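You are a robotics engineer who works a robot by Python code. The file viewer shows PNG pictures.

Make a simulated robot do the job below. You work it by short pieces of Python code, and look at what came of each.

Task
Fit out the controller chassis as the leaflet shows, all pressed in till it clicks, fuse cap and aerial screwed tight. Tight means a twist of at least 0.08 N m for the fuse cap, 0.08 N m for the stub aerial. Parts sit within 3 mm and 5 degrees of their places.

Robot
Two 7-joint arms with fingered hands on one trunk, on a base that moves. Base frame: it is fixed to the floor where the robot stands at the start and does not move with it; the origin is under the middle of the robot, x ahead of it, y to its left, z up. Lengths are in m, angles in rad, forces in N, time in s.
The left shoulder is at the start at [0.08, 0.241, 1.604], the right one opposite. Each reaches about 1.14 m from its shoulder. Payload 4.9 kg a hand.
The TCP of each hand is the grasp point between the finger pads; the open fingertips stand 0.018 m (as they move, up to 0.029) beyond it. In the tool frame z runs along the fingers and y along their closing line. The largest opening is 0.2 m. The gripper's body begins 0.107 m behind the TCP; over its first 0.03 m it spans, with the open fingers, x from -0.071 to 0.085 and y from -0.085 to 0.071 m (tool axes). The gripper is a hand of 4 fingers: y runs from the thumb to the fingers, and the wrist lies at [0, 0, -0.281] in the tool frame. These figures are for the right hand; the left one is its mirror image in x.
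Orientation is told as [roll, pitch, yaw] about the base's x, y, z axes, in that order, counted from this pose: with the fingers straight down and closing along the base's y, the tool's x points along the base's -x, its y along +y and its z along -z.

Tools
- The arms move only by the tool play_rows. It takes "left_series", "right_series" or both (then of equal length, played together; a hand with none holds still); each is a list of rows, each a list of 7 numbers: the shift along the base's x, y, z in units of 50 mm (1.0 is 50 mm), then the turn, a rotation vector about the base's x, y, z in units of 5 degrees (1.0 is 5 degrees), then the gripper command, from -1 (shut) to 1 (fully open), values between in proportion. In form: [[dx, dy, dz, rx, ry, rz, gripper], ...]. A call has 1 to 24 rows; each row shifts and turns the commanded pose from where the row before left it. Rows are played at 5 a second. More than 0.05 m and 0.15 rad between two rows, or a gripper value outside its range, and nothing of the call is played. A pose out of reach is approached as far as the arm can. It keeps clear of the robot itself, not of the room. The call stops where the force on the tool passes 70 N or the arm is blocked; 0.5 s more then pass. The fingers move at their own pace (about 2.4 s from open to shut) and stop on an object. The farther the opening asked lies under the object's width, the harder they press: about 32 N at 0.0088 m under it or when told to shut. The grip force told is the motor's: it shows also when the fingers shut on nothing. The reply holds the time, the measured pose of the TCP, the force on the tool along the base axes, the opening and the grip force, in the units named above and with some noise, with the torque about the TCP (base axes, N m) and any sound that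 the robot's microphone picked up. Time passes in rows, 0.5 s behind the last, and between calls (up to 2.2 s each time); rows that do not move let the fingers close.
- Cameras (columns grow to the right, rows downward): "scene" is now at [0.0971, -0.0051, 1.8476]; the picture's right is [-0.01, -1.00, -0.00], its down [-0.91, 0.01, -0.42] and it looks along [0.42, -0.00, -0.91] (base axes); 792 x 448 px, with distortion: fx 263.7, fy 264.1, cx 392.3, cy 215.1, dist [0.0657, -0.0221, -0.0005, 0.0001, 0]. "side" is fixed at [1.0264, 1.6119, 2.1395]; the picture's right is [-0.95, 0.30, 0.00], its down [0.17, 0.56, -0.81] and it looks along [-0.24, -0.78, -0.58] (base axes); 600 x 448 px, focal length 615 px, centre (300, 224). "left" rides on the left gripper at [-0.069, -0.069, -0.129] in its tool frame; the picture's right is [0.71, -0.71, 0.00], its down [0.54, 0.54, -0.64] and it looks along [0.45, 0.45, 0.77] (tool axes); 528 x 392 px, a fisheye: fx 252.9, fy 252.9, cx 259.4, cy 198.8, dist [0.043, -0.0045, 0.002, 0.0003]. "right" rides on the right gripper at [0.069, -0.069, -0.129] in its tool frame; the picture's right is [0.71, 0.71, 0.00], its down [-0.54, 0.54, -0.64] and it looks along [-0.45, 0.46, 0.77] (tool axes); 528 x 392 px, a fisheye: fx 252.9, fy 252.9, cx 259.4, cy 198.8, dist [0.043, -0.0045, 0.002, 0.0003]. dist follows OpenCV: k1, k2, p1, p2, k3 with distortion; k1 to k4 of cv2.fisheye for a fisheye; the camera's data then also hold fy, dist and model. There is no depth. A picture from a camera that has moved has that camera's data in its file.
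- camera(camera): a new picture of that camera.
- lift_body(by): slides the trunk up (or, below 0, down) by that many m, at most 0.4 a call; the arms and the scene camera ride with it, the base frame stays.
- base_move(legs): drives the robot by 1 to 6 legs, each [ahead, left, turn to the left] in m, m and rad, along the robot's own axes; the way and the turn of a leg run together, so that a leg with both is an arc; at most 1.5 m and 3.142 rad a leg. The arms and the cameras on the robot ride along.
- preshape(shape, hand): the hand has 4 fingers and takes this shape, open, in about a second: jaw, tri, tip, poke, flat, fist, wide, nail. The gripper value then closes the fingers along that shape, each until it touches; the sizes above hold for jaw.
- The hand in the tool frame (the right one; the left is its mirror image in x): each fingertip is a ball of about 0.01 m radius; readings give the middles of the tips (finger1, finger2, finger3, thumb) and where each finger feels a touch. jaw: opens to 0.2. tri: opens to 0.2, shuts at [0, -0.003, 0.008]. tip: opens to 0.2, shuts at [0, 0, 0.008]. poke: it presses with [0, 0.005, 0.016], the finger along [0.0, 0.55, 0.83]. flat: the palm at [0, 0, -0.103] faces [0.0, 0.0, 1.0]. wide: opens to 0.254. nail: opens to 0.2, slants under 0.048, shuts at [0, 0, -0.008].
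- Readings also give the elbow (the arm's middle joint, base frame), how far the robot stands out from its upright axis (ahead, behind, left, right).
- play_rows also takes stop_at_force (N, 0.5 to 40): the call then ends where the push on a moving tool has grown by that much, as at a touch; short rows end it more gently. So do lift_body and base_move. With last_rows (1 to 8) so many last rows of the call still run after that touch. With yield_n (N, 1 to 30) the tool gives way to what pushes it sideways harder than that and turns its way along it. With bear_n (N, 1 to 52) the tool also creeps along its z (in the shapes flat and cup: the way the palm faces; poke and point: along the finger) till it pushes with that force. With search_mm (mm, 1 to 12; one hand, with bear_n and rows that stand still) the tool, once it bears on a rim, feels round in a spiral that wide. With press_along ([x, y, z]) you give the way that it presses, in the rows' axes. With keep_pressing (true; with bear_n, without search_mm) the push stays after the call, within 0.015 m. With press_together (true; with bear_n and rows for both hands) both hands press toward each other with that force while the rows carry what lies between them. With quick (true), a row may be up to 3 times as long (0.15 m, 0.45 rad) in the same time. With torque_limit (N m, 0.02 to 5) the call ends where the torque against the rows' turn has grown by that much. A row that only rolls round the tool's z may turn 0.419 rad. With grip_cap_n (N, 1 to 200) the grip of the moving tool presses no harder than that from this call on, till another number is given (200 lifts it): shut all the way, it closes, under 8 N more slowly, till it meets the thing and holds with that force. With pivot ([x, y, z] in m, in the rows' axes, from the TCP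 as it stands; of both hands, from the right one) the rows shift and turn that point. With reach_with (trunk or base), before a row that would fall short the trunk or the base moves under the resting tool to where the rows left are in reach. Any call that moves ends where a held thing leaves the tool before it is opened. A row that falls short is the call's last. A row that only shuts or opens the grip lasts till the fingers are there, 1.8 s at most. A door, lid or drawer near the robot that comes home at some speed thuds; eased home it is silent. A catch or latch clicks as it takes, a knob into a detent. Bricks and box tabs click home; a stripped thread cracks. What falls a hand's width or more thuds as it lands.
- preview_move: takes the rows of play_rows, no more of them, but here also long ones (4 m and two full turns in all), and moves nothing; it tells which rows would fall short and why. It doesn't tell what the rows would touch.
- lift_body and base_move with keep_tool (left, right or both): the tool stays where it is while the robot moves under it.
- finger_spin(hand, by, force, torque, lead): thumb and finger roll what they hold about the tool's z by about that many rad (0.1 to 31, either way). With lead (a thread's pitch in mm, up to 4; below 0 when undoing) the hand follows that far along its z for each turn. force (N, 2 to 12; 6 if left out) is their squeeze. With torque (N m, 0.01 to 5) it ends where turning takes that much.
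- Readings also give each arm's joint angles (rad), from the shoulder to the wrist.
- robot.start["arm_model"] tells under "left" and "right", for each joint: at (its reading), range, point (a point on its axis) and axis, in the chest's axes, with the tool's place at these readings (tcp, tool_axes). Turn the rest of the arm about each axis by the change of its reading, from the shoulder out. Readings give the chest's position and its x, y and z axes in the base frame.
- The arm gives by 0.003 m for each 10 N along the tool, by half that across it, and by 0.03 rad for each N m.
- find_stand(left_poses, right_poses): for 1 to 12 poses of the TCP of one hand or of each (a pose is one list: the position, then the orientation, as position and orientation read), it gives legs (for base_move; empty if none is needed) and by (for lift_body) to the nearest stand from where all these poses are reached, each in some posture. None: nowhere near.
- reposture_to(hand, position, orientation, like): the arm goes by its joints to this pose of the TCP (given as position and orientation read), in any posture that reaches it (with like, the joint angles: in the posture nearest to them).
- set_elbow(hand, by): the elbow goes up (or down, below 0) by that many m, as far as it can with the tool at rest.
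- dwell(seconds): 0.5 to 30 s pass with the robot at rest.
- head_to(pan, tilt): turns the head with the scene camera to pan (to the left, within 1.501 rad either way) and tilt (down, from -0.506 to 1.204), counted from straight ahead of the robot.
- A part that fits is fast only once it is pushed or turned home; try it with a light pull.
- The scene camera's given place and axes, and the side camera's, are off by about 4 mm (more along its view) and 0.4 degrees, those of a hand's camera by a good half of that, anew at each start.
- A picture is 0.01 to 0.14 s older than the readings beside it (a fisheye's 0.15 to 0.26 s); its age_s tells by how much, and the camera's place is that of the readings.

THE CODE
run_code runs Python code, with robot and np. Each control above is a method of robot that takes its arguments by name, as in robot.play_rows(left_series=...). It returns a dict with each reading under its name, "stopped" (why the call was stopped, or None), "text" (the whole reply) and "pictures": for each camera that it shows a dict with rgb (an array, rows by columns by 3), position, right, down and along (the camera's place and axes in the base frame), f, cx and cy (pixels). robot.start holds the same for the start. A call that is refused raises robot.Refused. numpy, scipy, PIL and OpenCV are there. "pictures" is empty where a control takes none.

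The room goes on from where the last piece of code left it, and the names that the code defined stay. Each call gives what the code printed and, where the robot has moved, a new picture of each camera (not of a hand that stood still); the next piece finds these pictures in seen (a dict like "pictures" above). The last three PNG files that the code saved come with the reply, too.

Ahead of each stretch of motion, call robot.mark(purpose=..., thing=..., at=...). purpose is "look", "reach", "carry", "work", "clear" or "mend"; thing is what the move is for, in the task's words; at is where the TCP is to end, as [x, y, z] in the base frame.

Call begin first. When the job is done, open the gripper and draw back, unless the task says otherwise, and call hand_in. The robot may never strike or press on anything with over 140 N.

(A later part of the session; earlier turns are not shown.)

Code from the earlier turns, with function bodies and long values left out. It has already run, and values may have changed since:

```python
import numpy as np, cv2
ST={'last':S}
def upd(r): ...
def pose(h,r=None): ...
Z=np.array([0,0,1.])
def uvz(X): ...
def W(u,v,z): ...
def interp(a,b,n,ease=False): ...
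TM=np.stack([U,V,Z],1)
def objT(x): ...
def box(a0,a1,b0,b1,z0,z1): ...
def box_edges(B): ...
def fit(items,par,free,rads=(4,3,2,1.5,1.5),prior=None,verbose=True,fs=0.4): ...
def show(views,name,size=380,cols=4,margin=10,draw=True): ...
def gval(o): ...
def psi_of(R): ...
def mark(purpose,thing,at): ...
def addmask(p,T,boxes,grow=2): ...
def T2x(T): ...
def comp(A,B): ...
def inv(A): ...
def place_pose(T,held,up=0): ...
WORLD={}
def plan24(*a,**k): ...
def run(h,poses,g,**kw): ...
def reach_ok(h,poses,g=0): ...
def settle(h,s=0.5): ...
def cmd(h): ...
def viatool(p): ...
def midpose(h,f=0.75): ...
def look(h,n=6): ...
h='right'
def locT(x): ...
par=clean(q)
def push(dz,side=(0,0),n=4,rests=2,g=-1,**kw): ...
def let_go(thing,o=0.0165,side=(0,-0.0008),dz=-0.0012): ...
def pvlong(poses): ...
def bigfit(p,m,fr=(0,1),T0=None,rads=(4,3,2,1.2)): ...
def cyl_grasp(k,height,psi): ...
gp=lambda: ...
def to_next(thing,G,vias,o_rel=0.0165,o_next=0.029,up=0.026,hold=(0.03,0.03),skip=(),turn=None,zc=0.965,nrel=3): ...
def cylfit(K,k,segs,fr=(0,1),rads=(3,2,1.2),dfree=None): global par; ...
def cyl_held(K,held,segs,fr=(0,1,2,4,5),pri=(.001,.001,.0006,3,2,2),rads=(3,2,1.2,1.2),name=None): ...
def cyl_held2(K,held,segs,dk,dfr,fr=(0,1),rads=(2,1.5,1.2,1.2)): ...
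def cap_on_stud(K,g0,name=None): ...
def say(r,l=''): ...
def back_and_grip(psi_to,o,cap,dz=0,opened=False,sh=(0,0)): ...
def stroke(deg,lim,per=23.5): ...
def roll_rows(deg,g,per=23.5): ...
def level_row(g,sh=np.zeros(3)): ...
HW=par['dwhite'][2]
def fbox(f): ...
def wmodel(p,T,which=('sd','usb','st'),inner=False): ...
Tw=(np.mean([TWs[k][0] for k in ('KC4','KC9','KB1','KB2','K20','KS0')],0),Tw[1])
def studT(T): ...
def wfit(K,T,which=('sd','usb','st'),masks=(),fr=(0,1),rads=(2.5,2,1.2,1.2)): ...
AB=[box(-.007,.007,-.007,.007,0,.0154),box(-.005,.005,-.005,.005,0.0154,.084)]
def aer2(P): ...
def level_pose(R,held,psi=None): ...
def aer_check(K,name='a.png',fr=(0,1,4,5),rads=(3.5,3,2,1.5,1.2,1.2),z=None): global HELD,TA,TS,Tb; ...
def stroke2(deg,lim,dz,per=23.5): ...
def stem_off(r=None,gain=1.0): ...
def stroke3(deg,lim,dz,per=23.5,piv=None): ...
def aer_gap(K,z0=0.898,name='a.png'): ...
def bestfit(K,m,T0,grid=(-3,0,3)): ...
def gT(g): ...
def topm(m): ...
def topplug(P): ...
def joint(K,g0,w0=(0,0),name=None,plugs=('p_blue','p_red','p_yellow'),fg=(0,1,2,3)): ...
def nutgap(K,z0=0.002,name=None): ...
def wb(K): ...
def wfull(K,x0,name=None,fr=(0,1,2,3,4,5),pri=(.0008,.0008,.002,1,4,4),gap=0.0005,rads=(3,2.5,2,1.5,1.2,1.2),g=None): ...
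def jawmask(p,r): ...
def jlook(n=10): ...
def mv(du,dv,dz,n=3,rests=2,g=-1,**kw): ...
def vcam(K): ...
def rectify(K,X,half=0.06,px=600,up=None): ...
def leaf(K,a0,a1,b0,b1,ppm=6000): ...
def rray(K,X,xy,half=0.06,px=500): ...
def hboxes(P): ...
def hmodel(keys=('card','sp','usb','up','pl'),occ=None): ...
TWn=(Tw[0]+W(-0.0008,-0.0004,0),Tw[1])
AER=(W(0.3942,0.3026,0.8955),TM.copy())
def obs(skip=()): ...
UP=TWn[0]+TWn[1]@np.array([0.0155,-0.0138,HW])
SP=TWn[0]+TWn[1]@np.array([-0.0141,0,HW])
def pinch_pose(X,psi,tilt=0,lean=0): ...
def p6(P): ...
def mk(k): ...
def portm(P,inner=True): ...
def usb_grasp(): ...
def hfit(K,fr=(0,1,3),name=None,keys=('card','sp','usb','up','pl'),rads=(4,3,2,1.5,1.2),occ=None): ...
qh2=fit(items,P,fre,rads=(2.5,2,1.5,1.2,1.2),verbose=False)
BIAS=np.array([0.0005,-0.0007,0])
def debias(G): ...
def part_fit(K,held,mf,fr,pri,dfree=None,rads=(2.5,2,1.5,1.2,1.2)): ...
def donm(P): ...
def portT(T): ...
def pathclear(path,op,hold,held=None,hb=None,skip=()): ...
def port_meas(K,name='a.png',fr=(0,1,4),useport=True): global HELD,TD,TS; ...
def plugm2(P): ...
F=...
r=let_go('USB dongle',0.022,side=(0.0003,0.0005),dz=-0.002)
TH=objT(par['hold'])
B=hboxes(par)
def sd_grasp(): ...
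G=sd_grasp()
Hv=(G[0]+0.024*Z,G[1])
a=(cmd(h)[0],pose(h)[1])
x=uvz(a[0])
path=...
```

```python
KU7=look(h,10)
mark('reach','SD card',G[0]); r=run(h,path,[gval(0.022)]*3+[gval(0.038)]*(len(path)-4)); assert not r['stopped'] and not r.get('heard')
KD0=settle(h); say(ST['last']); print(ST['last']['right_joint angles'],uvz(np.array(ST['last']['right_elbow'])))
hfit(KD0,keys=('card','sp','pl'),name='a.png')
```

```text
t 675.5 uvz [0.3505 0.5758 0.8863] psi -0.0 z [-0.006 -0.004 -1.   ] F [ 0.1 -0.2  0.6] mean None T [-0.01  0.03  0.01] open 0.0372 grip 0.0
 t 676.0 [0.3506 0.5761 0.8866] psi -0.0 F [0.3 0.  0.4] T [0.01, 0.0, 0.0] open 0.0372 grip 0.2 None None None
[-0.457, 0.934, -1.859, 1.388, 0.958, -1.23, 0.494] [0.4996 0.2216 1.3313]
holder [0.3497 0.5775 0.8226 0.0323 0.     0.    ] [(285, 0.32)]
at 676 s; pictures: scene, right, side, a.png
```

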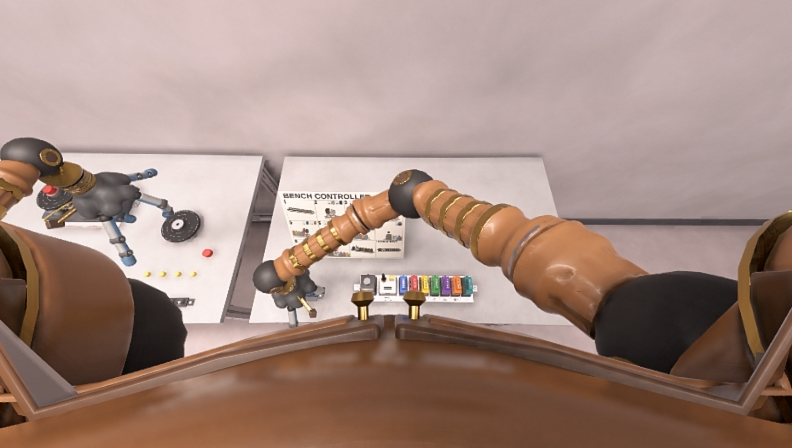

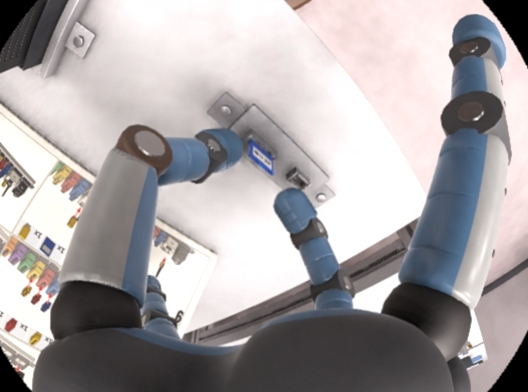

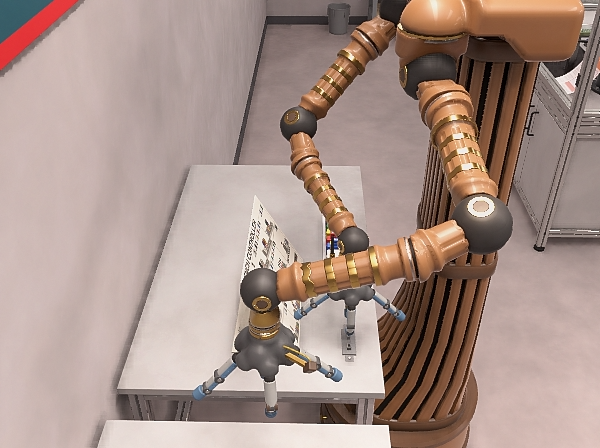

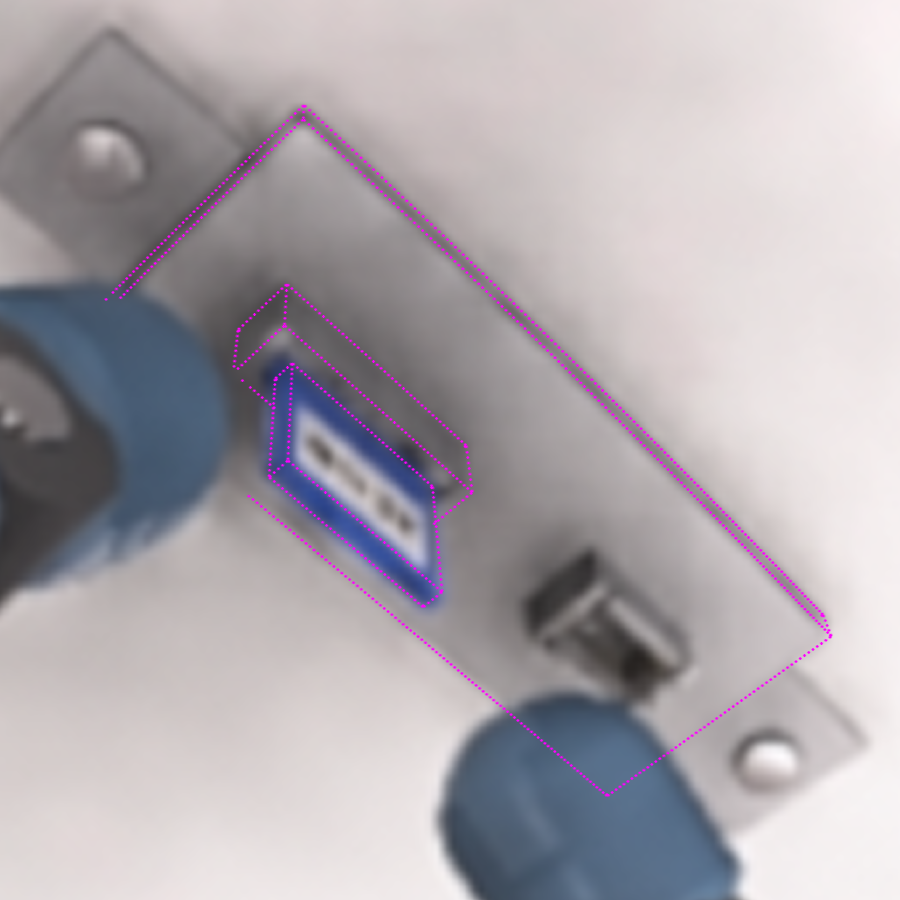

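```python
par['dcard']=np.array([0.0024,0.024,0.033]); par['cloc']=np.array([0,0,0.005,0,0,0.])
def cardm(P,z0=0.0):
    d=P['dcard']; B=box(-d[0]/2,d[0]/2,-d[1]/2,d[1]/2,z0,d[2]); return box_edges(B),[B]
def cardtop(P):
    e,b=cardm(P,0.013); return [(a,c) for a,c in e if max(a[2],c[2])>0.02],b
HVs={'K44':qh2['hK44'],'KA3':qh2['hKA3'],'KA15':qh2['hKA15'],'KU0':qh2['hKU0'],'KU1':np.array([0.3493,0.5793,0.8226,-0.1,0,0]),'KD0':par['hold']}
items=[]; P=dict(par); fre={'cloc':[0,1,5],'dcard':[0,1,2]}
for k,x in HVs.items():
    p=viatool(globals()[k]); P['h'+k]=x.copy(); fre['h'+k]=[0,1]
    items.append((p,(lambda k:lambda P:comp(objT(P['h'+k]),locT(P['cloc'])))(k),cardtop)); items.append((p,(lambda k:lambda P:objT(P['h'+k]))(k),hmodel(('sp','pl'),('sp','pl','card','usb','up'))))
qc=fit(items,P,fre,rads=(2,1.5,1.2,1.2),prior={'cloc':np.array([.0005,.0005,.001,1,1,3])*0.4},verbose=False); print(qc['cloc'].round(4),qc['dcard'].round(4),qc['hKD0'].round(4),qc['_res'])
show([(p,[(pf(qc),mf(qc))]) for p,pf,mf in items[::2]],'a.png',500,cols=3,margin=6)
```

```text
[ 0.     -0.      0.005   0.      0.      0.3037] [0.0031 0.0204 0.0324] [0.3497 0.5771 0.8226 0.0323 0.     0.    ] [(33, 0.2), (160, 0.3), (22, 0.28), (120, 0.22), (25, 0.19), (133, 0.4), (22, 0.11), (131, 0.29), (39, 0.16), (127, 0.23), (39, 0.2), (223, 0.34)]
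at 676 s; pictures: a.png
```

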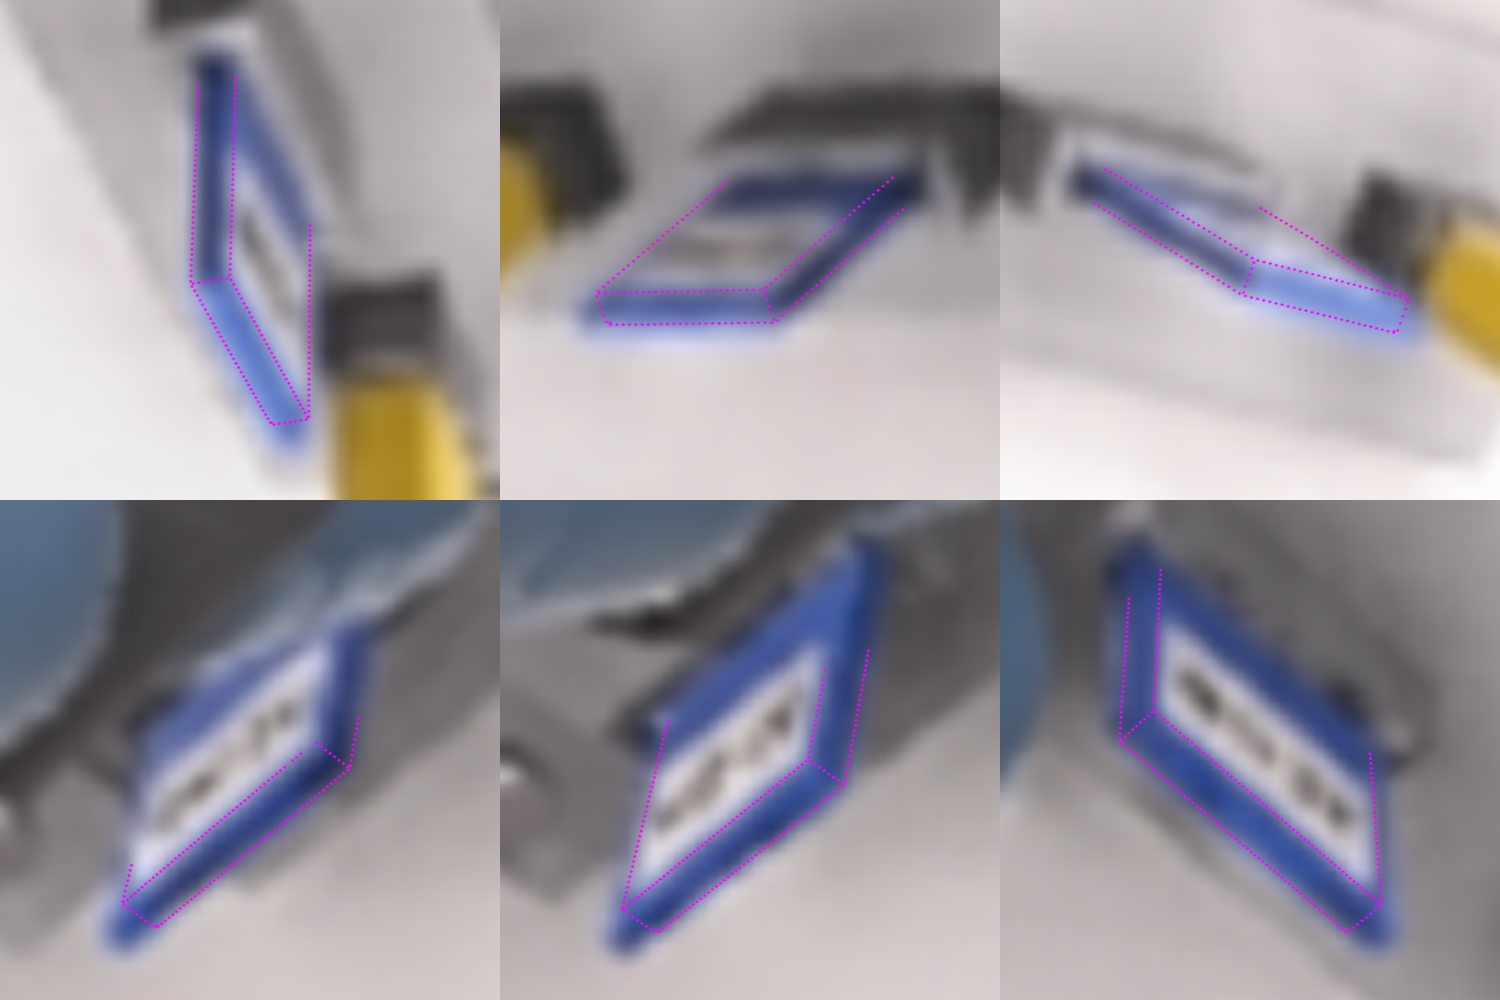

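```python
par['dcard']=np.array([0.0024,0.024,0.0335]); par['dlab']=np.array([0.0195,0.0025,0.015])
def cardf(p,pf,z0=0.0,bottom=True):
    def mf(P):
        o,R=pf(P); c=R.T@(p['position']-o); d=P['dcard']; l=P['dlab']; B=box(-d[0]/2,d[0]/2,-d[1]/2,d[1]/2,z0,d[2]); E=[]
        for a,b in box_edges(B):
            ax=int(np.argmax(abs(a-b))); vis=[]
            for j in range(3):
                if j!=ax: vis.append(c[j]>B[1][j] if abs(a[j]-B[1][j])<1e-9 else c[j]<B[0][j])
            if vis[0]!=vis[1] and (bottom or max(a[2],b[2])>z0+1e-6): E.append((a,b))
        x=np.sign(c[0])*(d[0]/2+1e-4); Q=[np.array([x,s*l[0]/2,d[2]-z]) for s,z in ((-1,l[1]),(1,l[1]),(1,l[2]),(-1,l[2]))]
        return E+[(Q[i],Q[(i+1)%4]) for i in range(4)],[B]
    return mf
items=[]; P=dict(par); fre={'cloc':[0,1,5],'dcard':[0,1,2],'dlab':[0,1,2]}
for k,x in HVs.items():
    if k=='KA15': continue
    p=viatool(globals()[k]); P['h'+k]=qc['h'+k].copy(); fre['h'+k]=[0,1]; pf=(lambda k:lambda P:comp(objT(P['h'+k]),locT(P['cloc'])))(k)
    items.append((p,pf,cardf(p,pf,0.014,False))); items.append((p,(lambda k:lambda P:objT(P['h'+k]))(k),hmodel(('sp','pl'),('sp','pl','card','usb','up'))))
qc2=fit(items,P,fre,rads=(1.5,1.2,1.0,1.0),prior={'cloc':np.array([.0005,.0005,.001,1,1,3])*0.4,'dcard':np.array([.0005,.0005,.002])*0.4},verbose=False); print(qc2['cloc'].round(4),qc2['dcard'].round(4),qc2['dlab'].round(4),qc2['hKD0'].round(4),qc2['_res'])
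show([(p,[(pf(qc2),mf(qc2))]) for p,pf,mf in items[::2]],'a.png',500,cols=3,margin=6)
```

```text
[ 0.     -0.      0.005   0.      0.      0.1419] [0.0023 0.024  0.0335] [0.02   0.0016 0.0151] [0.3497 0.5771 0.8226 0.0323 0.     0.    ] [(41, 0.19), (161, 0.3), (30, 0.16), (120, 0.21), (26, 0.17), (131, 0.28), (44, 0.21), (127, 0.23), (58, 0.09), (223, 0.34)]
at 676 s; pictures: a.png
```

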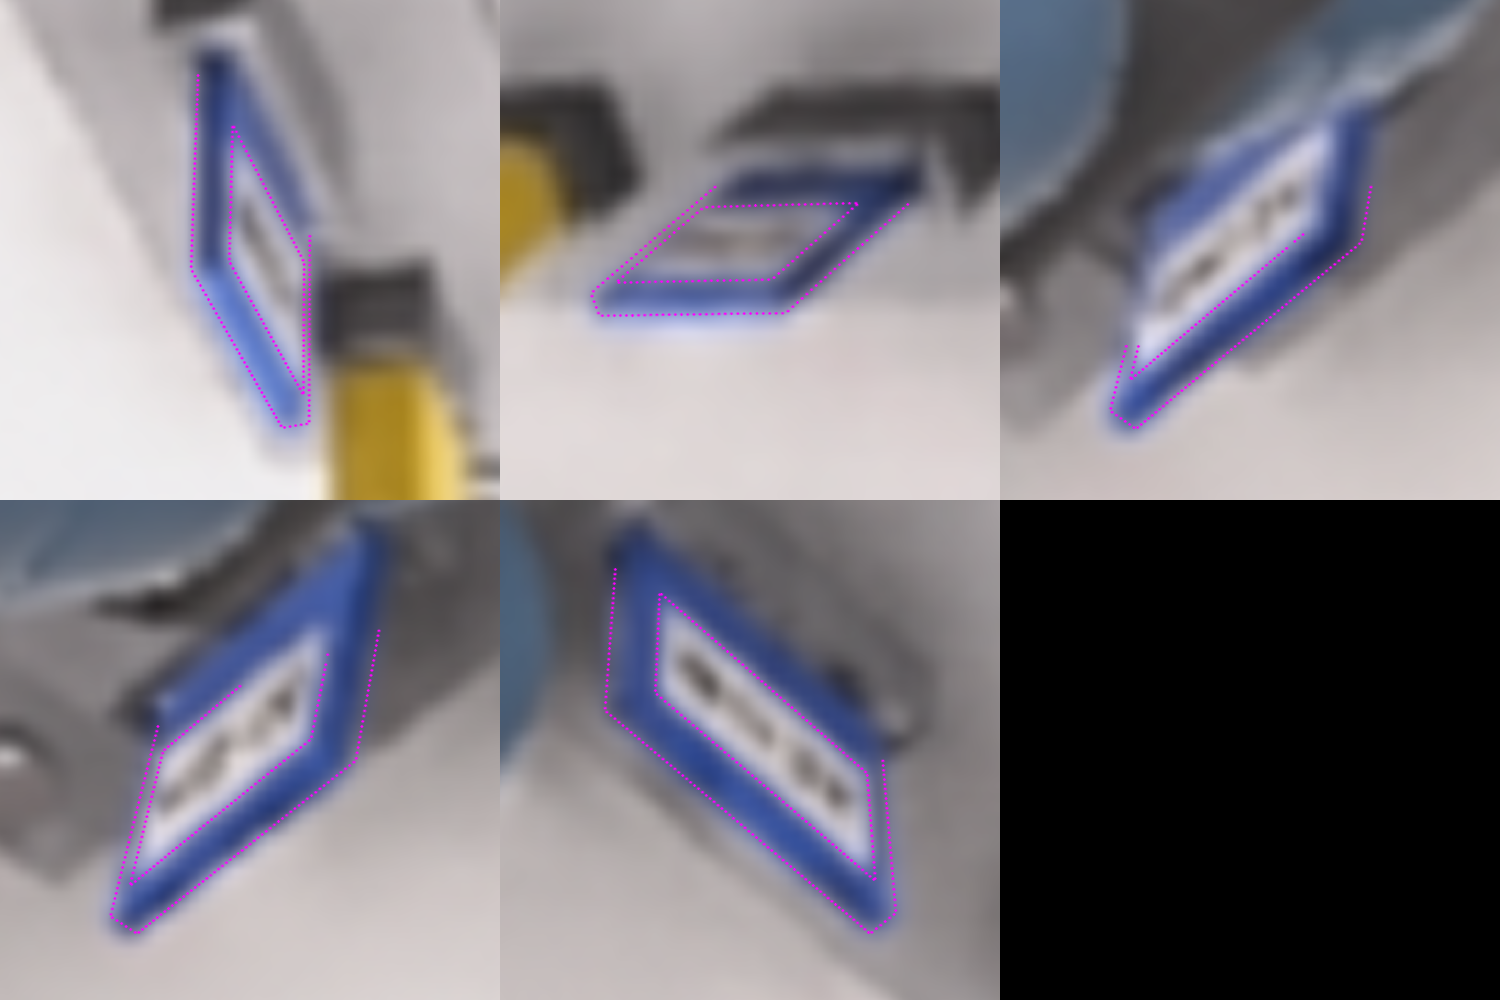

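```python
par['dcard']=qc2['dcard'].copy(); par['dlab']=qc2['dlab'].copy(); par['hold']=qc2['hKD0'].copy(); par['dsd']=np.array([0.0023,0.024,0.0385])
G=debias(sd_grasp()); a=midpose(h,0.5); print(uvz(G[0]),uvz(a[0]),uvz(cmd(h)[0])); o=pathclear([a,G],0.034,False,skip=('card',))
path=[a]+interp(a,(G[0]+0.005*Z,G[1]),2)+[(G[0]+0.0003*Z,G[1])]*2
r=run(h,path,gval(0.034)); assert not r['stopped']
KD1=look(h,12)
def card_in_pocket(K,fr=(0,1),name=None):
    p=viatool(K); pf=lambda P:comp(objT(P['hold']),locT(P['cloc']))
    items=[(p,pf,cardf(p,pf,0.014,False)),(p,lambda P:objT(P['hold']),hmodel(('sp','pl','up'),('sp','pl','card','up')))]
    qq=fit(items,par,{'hold':list(fr)},rads=(2.5,2,1.5,1.2,1.0),verbose=False); T=pf(qq); X=T[0]+T[1]@np.array([0,0,0.028]); o,R=K['tool']
    print('hold',qq['hold'].round(4),qq['_res'],'pinch point in tool',(R.T@(X-o)).round(4),'debiased',(R.T@(X-o)-BIAS).round(4))
    if name: show([(p,[(pf(qq),items[0][2](qq)),(objT(qq['hold']),items[1][2](qq))])],name,900,margin=6)
    return qq
q1=card_in_pocket(KD1,(0,1),'a.png'); q2=card_in_pocket(KD1,(0,1,2)); print(ST['last']['right_fingertips'],uvz(cmd(h)[0]-pose(h)[0]))
```

```text
[0.3502 0.5778 0.8636] [0.3504 0.5772 0.8869] [0.3503 0.5783 0.8871]
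{'leaflet': 8.5, 'holder2': 8.8, 'holder1': 10.1, 'holder0': 18.0, 'table': 23.0, 'black0': 111.6}
t 677.2 uvz [0.3489 0.5777 0.863 ] psi -0.0 z [-0.004 -0.002 -1.   ] F [-0.9 -0.1  0. ] mean None T [ 0.01 -0.01 -0.01] open 0.0335 grip 0.1
hold [0.3496 0.5775 0.8226 0.0323 0.     0.    ] [(64, 0.21), (241, 0.29)] pinch point in tool [-0.0007 -0.0002  0.0074] debiased [-0.0012  0.0005  0.0074]
hold [0.3496 0.5775 0.8226 0.0323 0.     0.    ] [(64, 0.21), (242, 0.3)] pinch point in tool [-0.0007 -0.0002  0.0074] debiased [-0.0012  0.0005  0.0074]
[[0.1465, 0.0007, -0.0132], [-0.0005, 0.027, 0.0078], [-0.1454, 0.0007, -0.013], [0.0006, -0.0274, 0.007]] [0.0009 0.0013 0.0016]
at 677 s; pictures: scene, right, side, a.png
```

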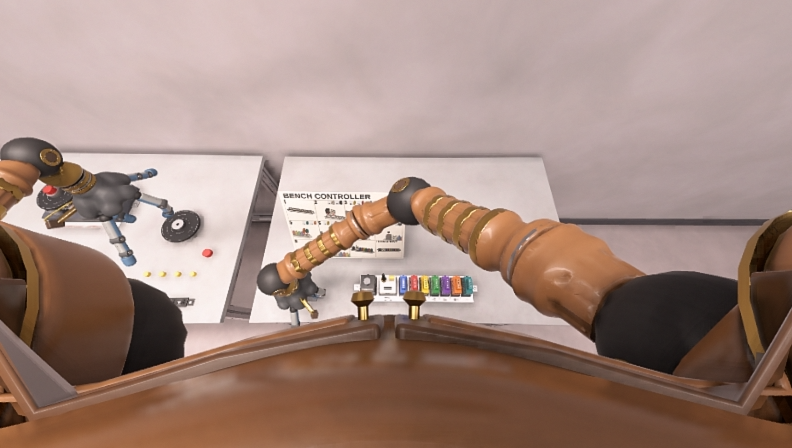

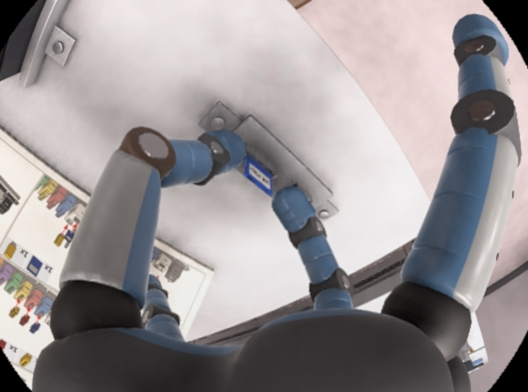

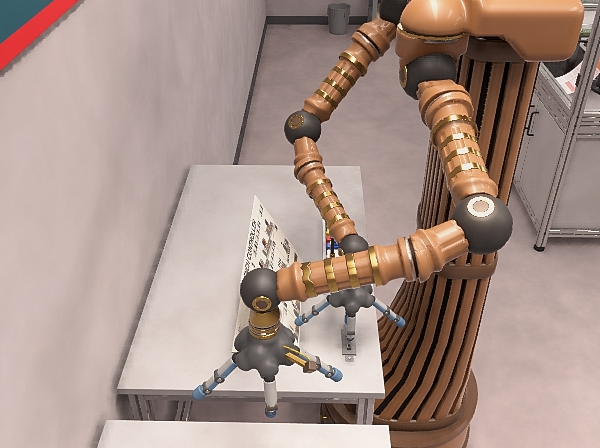

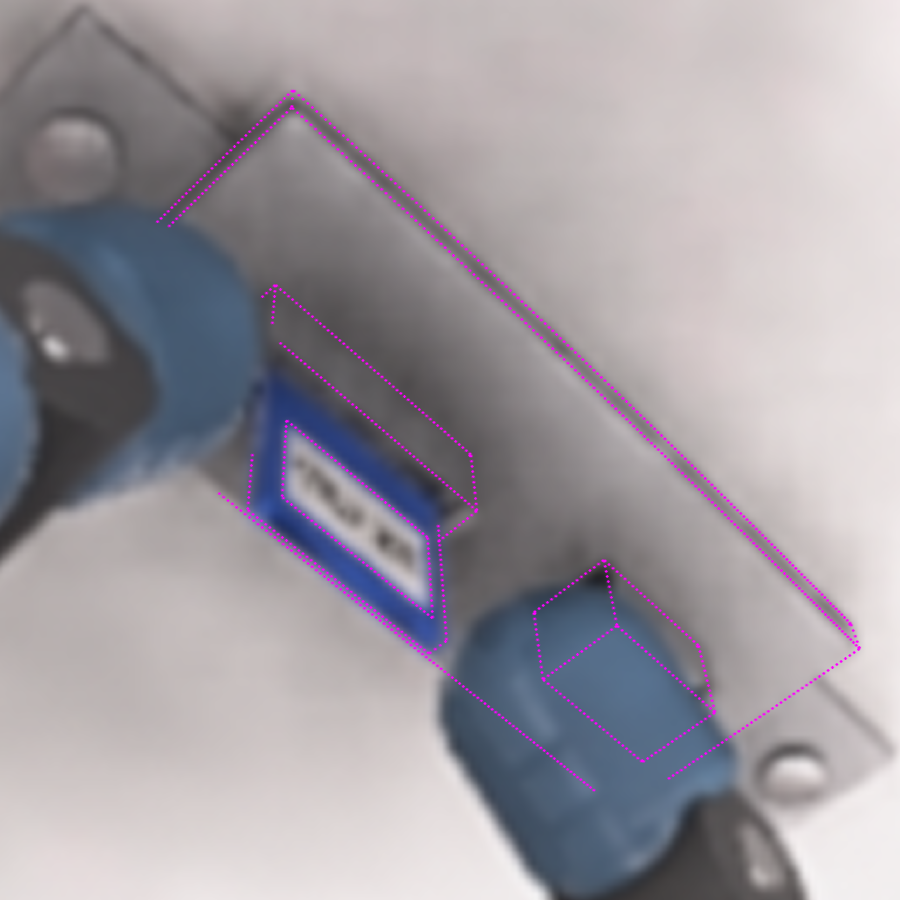

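```python
r=robot.play_rows(right_series=[[*map(float,W(0.0011,0.0002,0)/0.05),0,0,0,gval(0.030)],[0,0,0,0,0,0,gval(0.030)]]); upd(r); say(r)
KD2=look(h,12); q1=card_in_pocket(KD2,(0,1),'a.png'); print(ST['last']['right_fingertips'])
```

```text
t 678.1 [0.3504 0.578  0.8637] psi -0.0 F [ 0.3 -0.9  0.1] T [-0.02, -0.04, -0.02] open 0.0299 grip 0.1 None None None
hold [0.3493 0.5768 0.8226 0.0323 0.     0.    ] [(53, 0.71), (241, 0.28)] pinch point in tool [ 0.001  -0.0012  0.0081] debiased [ 0.0005 -0.0005  0.0081]
[[0.1465, 0.0007, -0.0132], [-0.0007, 0.0233, 0.0068], [-0.1438, -0.0004, -0.0106], [0.0, -0.0242, 0.0079]]
at 678 s; pictures: scene, right, side, a.png
```

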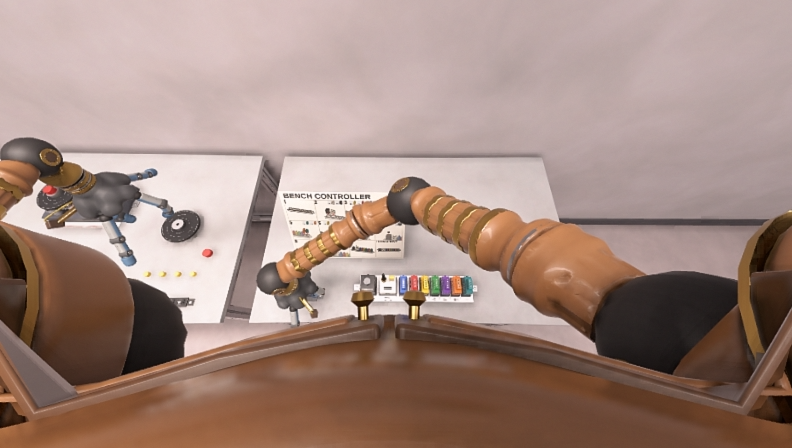

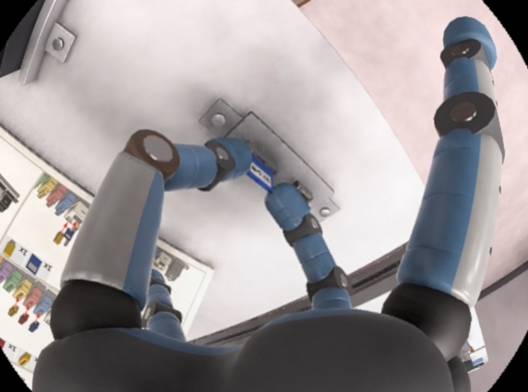

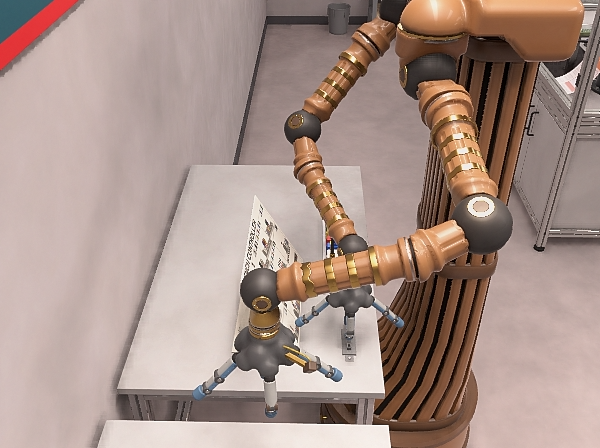

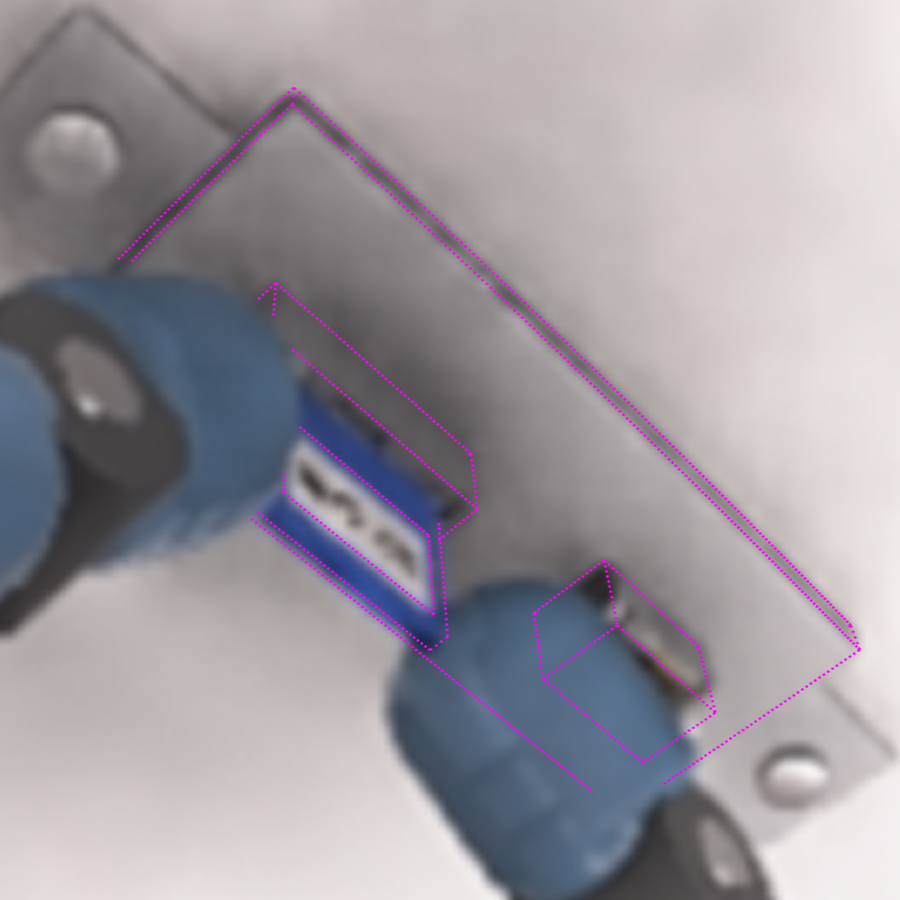

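```python
KD2=look(h,12)
def card_own(K,x0,fr=(0,1,3,4,5),pri=(.0007,.0007,.001,3,3,3),z0=0.014,bottom=False,name=None,rads=(2,1.5,1.2,1.0,1.0)):
    p=viatool(K); pf=lambda P:objT(P['h']); mf=cardf(p,pf,z0,bottom)
    qq=fit([(p,pf,mf)],dict(par,h=np.array(x0,float)),{'h':list(fr)},rads=rads,prior={'h':np.array(pri)*0.4},verbose=False); T=pf(qq); o,R=K['tool']; X=T[0]+T[1]@np.array([0,0,0.028])
    print('card',qq['h'].round(4),qq['_res'],'pinch pt in tool',(R.T@(X-o)).round(4),'bottom in tool',(R.T@(T[0]-o)).round(4))
    if name: show([(p,[(T,mf(qq))])],name,800,margin=12)
    return T
x0=T2x(comp(objT(q1['hold']),locT(par['cloc']))); T=card_own(KD2,x0,name='a.png')
```

```text
card [ 0.3495  0.5768  0.8276 -0.0588 -0.2606  0.6415] [(56, 0.31)] pinch pt in tool [ 0.0006 -0.001   0.0081] bottom in tool [ 0.0008 -0.0011  0.0361]
at 678 s; pictures: a.png
```

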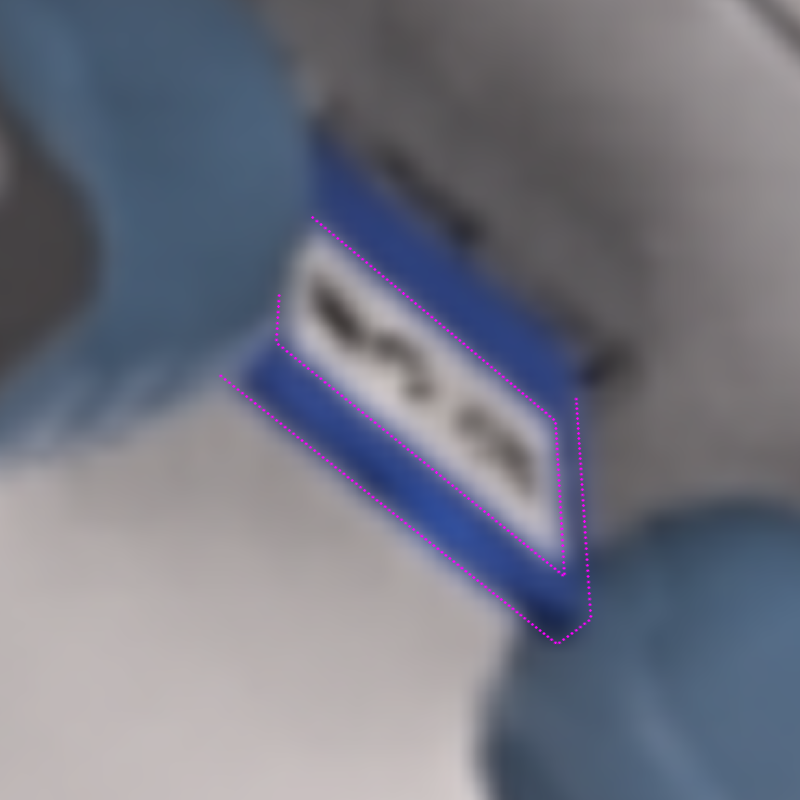

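```python
r=robot.play_rows(right_series=[[0,0,0,0,0,0,-1]]*3,grip_cap_n=14); upd(r); say(r,'grip'); print(r['right_fingertips'],r.get('right_mean force'))
KD3=look(h,12); T=card_own(KD3,T2x(T),name='a.png'); HELD=comp(inv(KD3['tool']),T)
```

```text
grip t 679.8 [0.3503 0.5778 0.8636] psi -0.0 F [-0.1 -0.  -0.2] T [-0.01, 0.01, 0.01] open 0.02 grip 14.3 None None [None, [-0.0005, 0.0126, 0.0079], None, [-0.0006, -0.0119, 0.0082]]
[[0.1252, -0.0001, 0.0021], [-0.0005, 0.0185, 0.0073], [-0.1249, 0.0005, 0.0021], [0.0005, -0.0194, 0.0081]] [-0.04, -0.42, 0.04]
card [ 0.3496  0.5768  0.8276 -0.3659  0.0467  1.0198] [(44, 0.38)] pinch pt in tool [ 0.0002 -0.0011  0.008 ] bottom in tool [ 0.0006 -0.001   0.036 ]
at 680 s; pictures: scene, right, side, a.png
```

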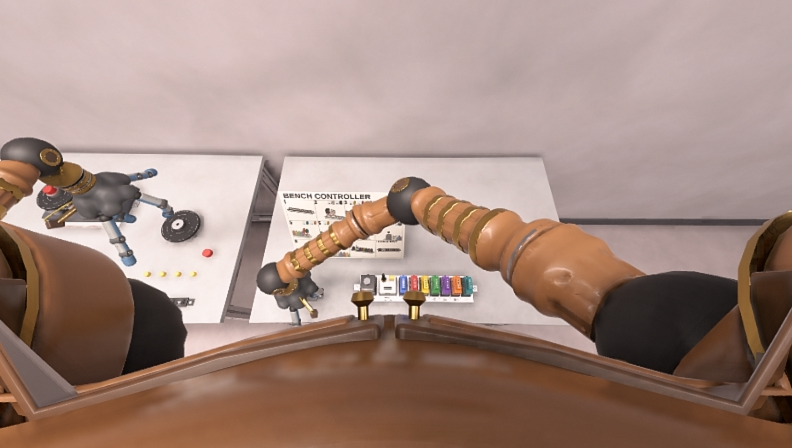

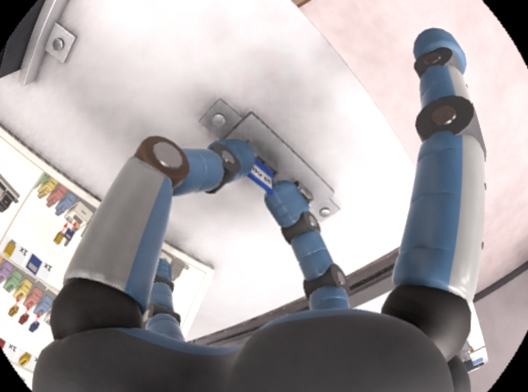

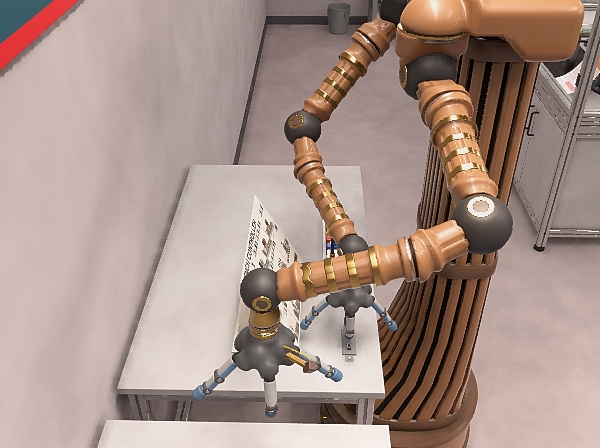

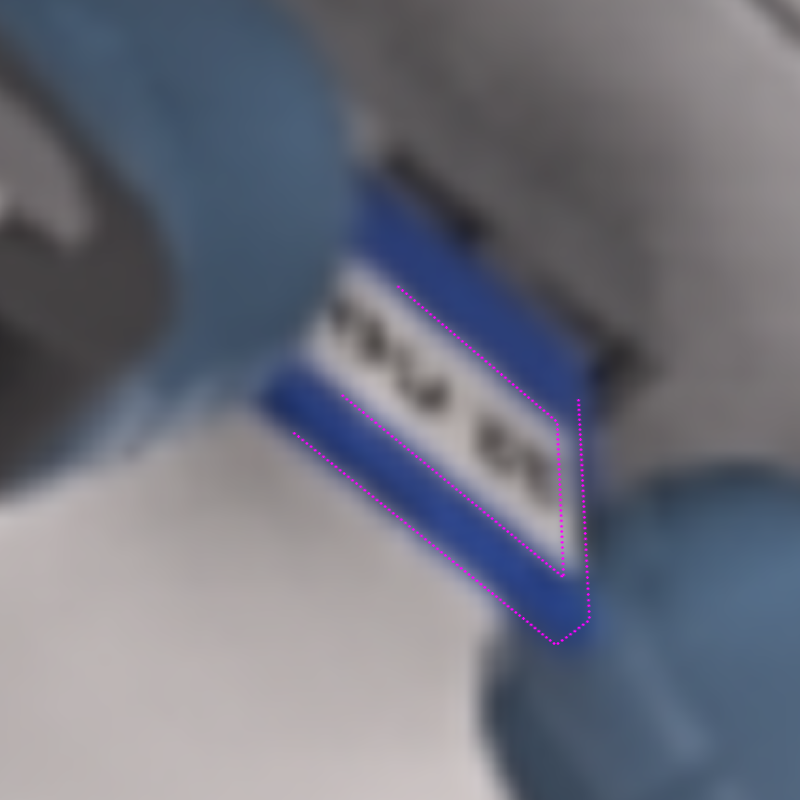

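```python
mark('carry','SD card',SP+0.036*Z)
r=robot.play_rows(right_series=[[0,0,d/0.05,0,0,0,-1] for d in (0.003,0.005,0.007,0.010,0.015)],stop_at_force=12); upd(r); say(r,'lift'); print(r['right_fingertips'])
KD4=look(h,12); x0=T2x(comp(KD4['tool'],HELD))+[0,0.001,0,0,0,0]
T=card_own(KD4,x0,z0=0,bottom=True,name='a.png',pri=(.001,.001,.001,3,3,4),rads=(2.5,2,1.5,1.2,1.0))
```

```text
lift t 681.8 [0.3506 0.5791 0.904 ] psi -0.1 F [0.3 0.3 0.1] T [-0.03, 0.0, 0.0] open 0.02 grip 14.6 None None [None, [-0.0003, 0.0118, 0.0072], None, [-0.0007, -0.0119, 0.0083]]
[[0.1149, -0.0001, 0.0057], [-0.0005, 0.0185, 0.0073], [-0.1162, -0.0008, 0.006], [0.0005, -0.0194, 0.0081]]
card [ 0.3503  0.579   0.868  -0.6267 -0.3087  0.1961] [(60, 0.19)] pinch pt in tool [0.0002 0.0001 0.008 ] bottom in tool [0.0002 0.     0.036 ]
at 682 s; pictures: scene, right, side, a.png
```

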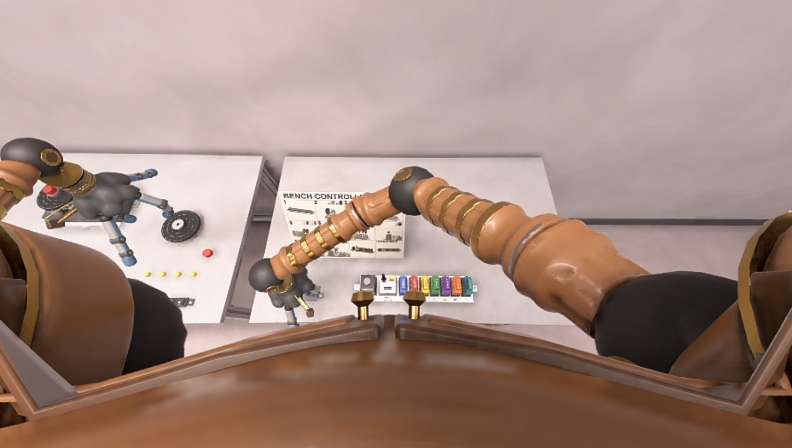

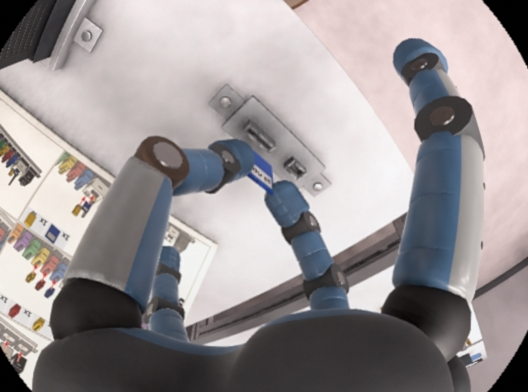

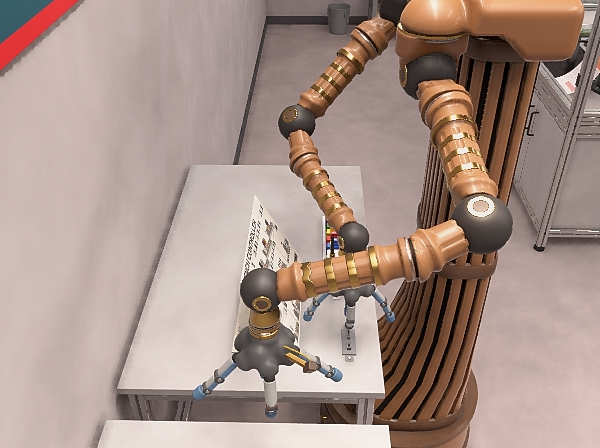

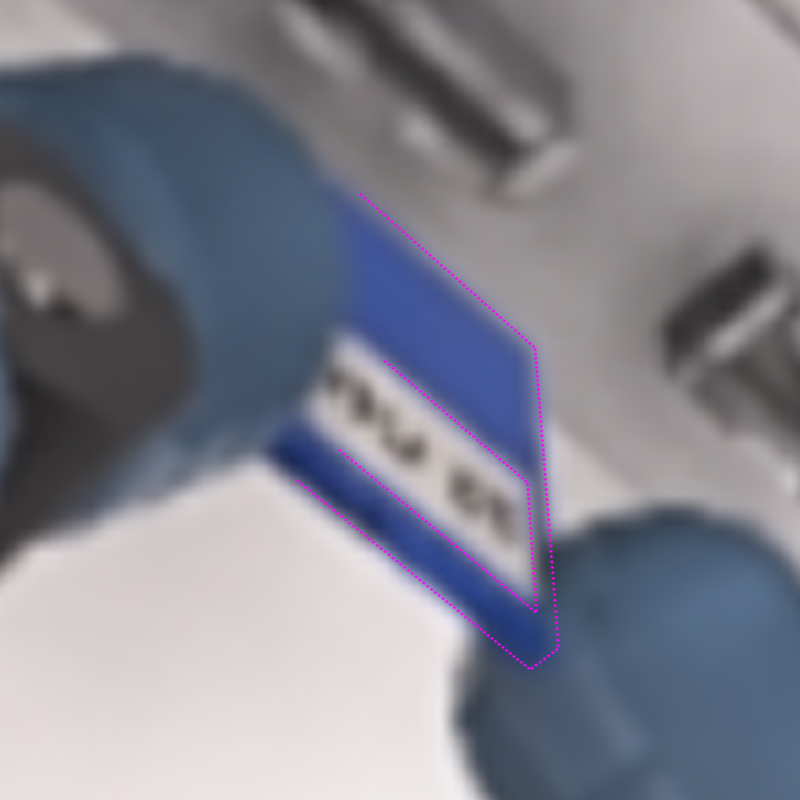

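```python
HELD=comp(inv(KD4['tool']),T); WORLD.pop('card',None)
def slotT(T): return (T[0]+T[1]@np.array([par['fsd'][0],par['fsd'][1],HW]),T[1])
TS=slotT((Tw[0]+W(-0.0008,-0.0005,0),Tw[1])); Hv=place_pose(TS,HELD,0.024); a=(cmd(h)[0],pose(h)[1]); x=uvz(Hv[0]); print(x,uvz(Hv[1][:,2]),psi_of(Hv[1]))
path=plan24(a,[W(0.350,0.55,0.985),W(0.352,0.40,1.015),W(x[0]-0.006,x[1],1.015)],Hv,hold=(0.03,0.03),rad=0.03,ds=0.036); print(len(path))
CB=box(-.0012,.0012,-.012,.012,0,0.0335)
o=pathclear(path,0.022,True,HELD,CB); assert min(o.values())>0.010 and reach_ok(h,path)
r=run(h,path,-1); assert not r['stopped'] and not r.get('heard')
KD5=settle(h); say(ST['last']); print(ST['last']['right_joint angles'],uvz(np.array(ST['last']['right_elbow'])))
def slotm(P): B=fbox(P['fsd']); return box_edges(B),[B]
def slot_meas(K,name='a.png',fr=(0,1,3,4,5),useslot=True):
    global HELD,TS,TC_
    TC_=card_own(K,T2x(comp(K['tool'],HELD)),fr=fr,z0=0,bottom=True,pri=(.0005,.0005,.001,1.5,1.5,2)); HELD=comp(inv(K['tool']),TC_)
    p=addmask(addmask(addmask(viatool(K),TC_,[CB],1),AER,AB,1),*WORLD['dongle_in'],1)
    K2=dict(K,mask=p['mask']); Tb=bestfit(K2,'white',TWn,grid=(-1.5,1.5)); Tm=Tb
    if useslot:
        x0=T2x(Tb); q2=fit([(p,lambda P:objT(P['h']),slotm)],dict(par,h=x0.copy()),{'h':[0,1]},rads=(1.8,1.5,1.2,1.0),verbose=False); print('slot shift',((q2['h']-x0)[:2]*1e3).round(2),q2['_res']); Tm=objT(q2['h'])
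    TS=slotT(Tm); d=T2x(TC_)-T2x(TS); print('bottom - seat',(d[:3]*1e3).round(1),d[3:].round(1))
    if name: show([(dict(p,mask=K['mask']),[(Tm,slotm(par)),(Tb,topm('white')(par)),(TC_,cardf(p,lambda P:TC_)(par))])],name,900,margin=8)
    return d,Tb,Tm
d,Tb,Tm=slot_meas(KD5)
```

```text
[0.3657 0.2881 0.9555] [-0.0005  0.0014 -1.    ] 0.4266210212307883
14
{'aerial1': 12.8, 'part-white1': 13.9, 'dongle_in0': 18.1, 'part-aerial0': 19.9, 'part-aerial1': 21.7, 'part-white0': 24.0}
t 684.8 uvz [0.3654 0.2866 0.9552] psi 0.5 z [ 0.004  0.001 -1.   ] F [0.1 1.  0.7] mean None T [0.01 0.03 0.01] open 0.0199 grip 13.9
   | right_touch: [-, [-0.0004, 0.0118, 0.0084], -, [-0.0003, -0.012, 0.0085]]
 t 685.3 [0.3655 0.2866 0.9547] psi 0.5 F [ 0.4 -0.2 -0.1] T [0.03, 0.01, -0.03] open 0.0199 grip 13.8 None None [None, [0.0, 0.012, 0.0077], None, [-0.0012, -0.012, 0.0077]]
[0.244, 1.105, -2.356, 2.166, 0.709, -1.297, 0.681] [ 0.5877 -0.0337  1.3796]
card [ 0.3656  0.2867  0.9187 -0.1024 -0.0547 -0.4278] [(60, 0.42)] pinch pt in tool [0.0002 0.0001 0.008 ] bottom in tool [0.0002 0.     0.036 ]
white [-0.3 -0.8  0. ] [(67, 0.21)] [[-0.3, -0.8], [-0.3, -0.8], [-0.3, -0.8]]
slot shift [-0.2  -0.31] [(48, 0.2)]
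bottom - seat [ 0.6 -0.5 23.2] [-0.1 -0.1 -0.4]
at 685 s; pictures: scene, right, side, a.png
```

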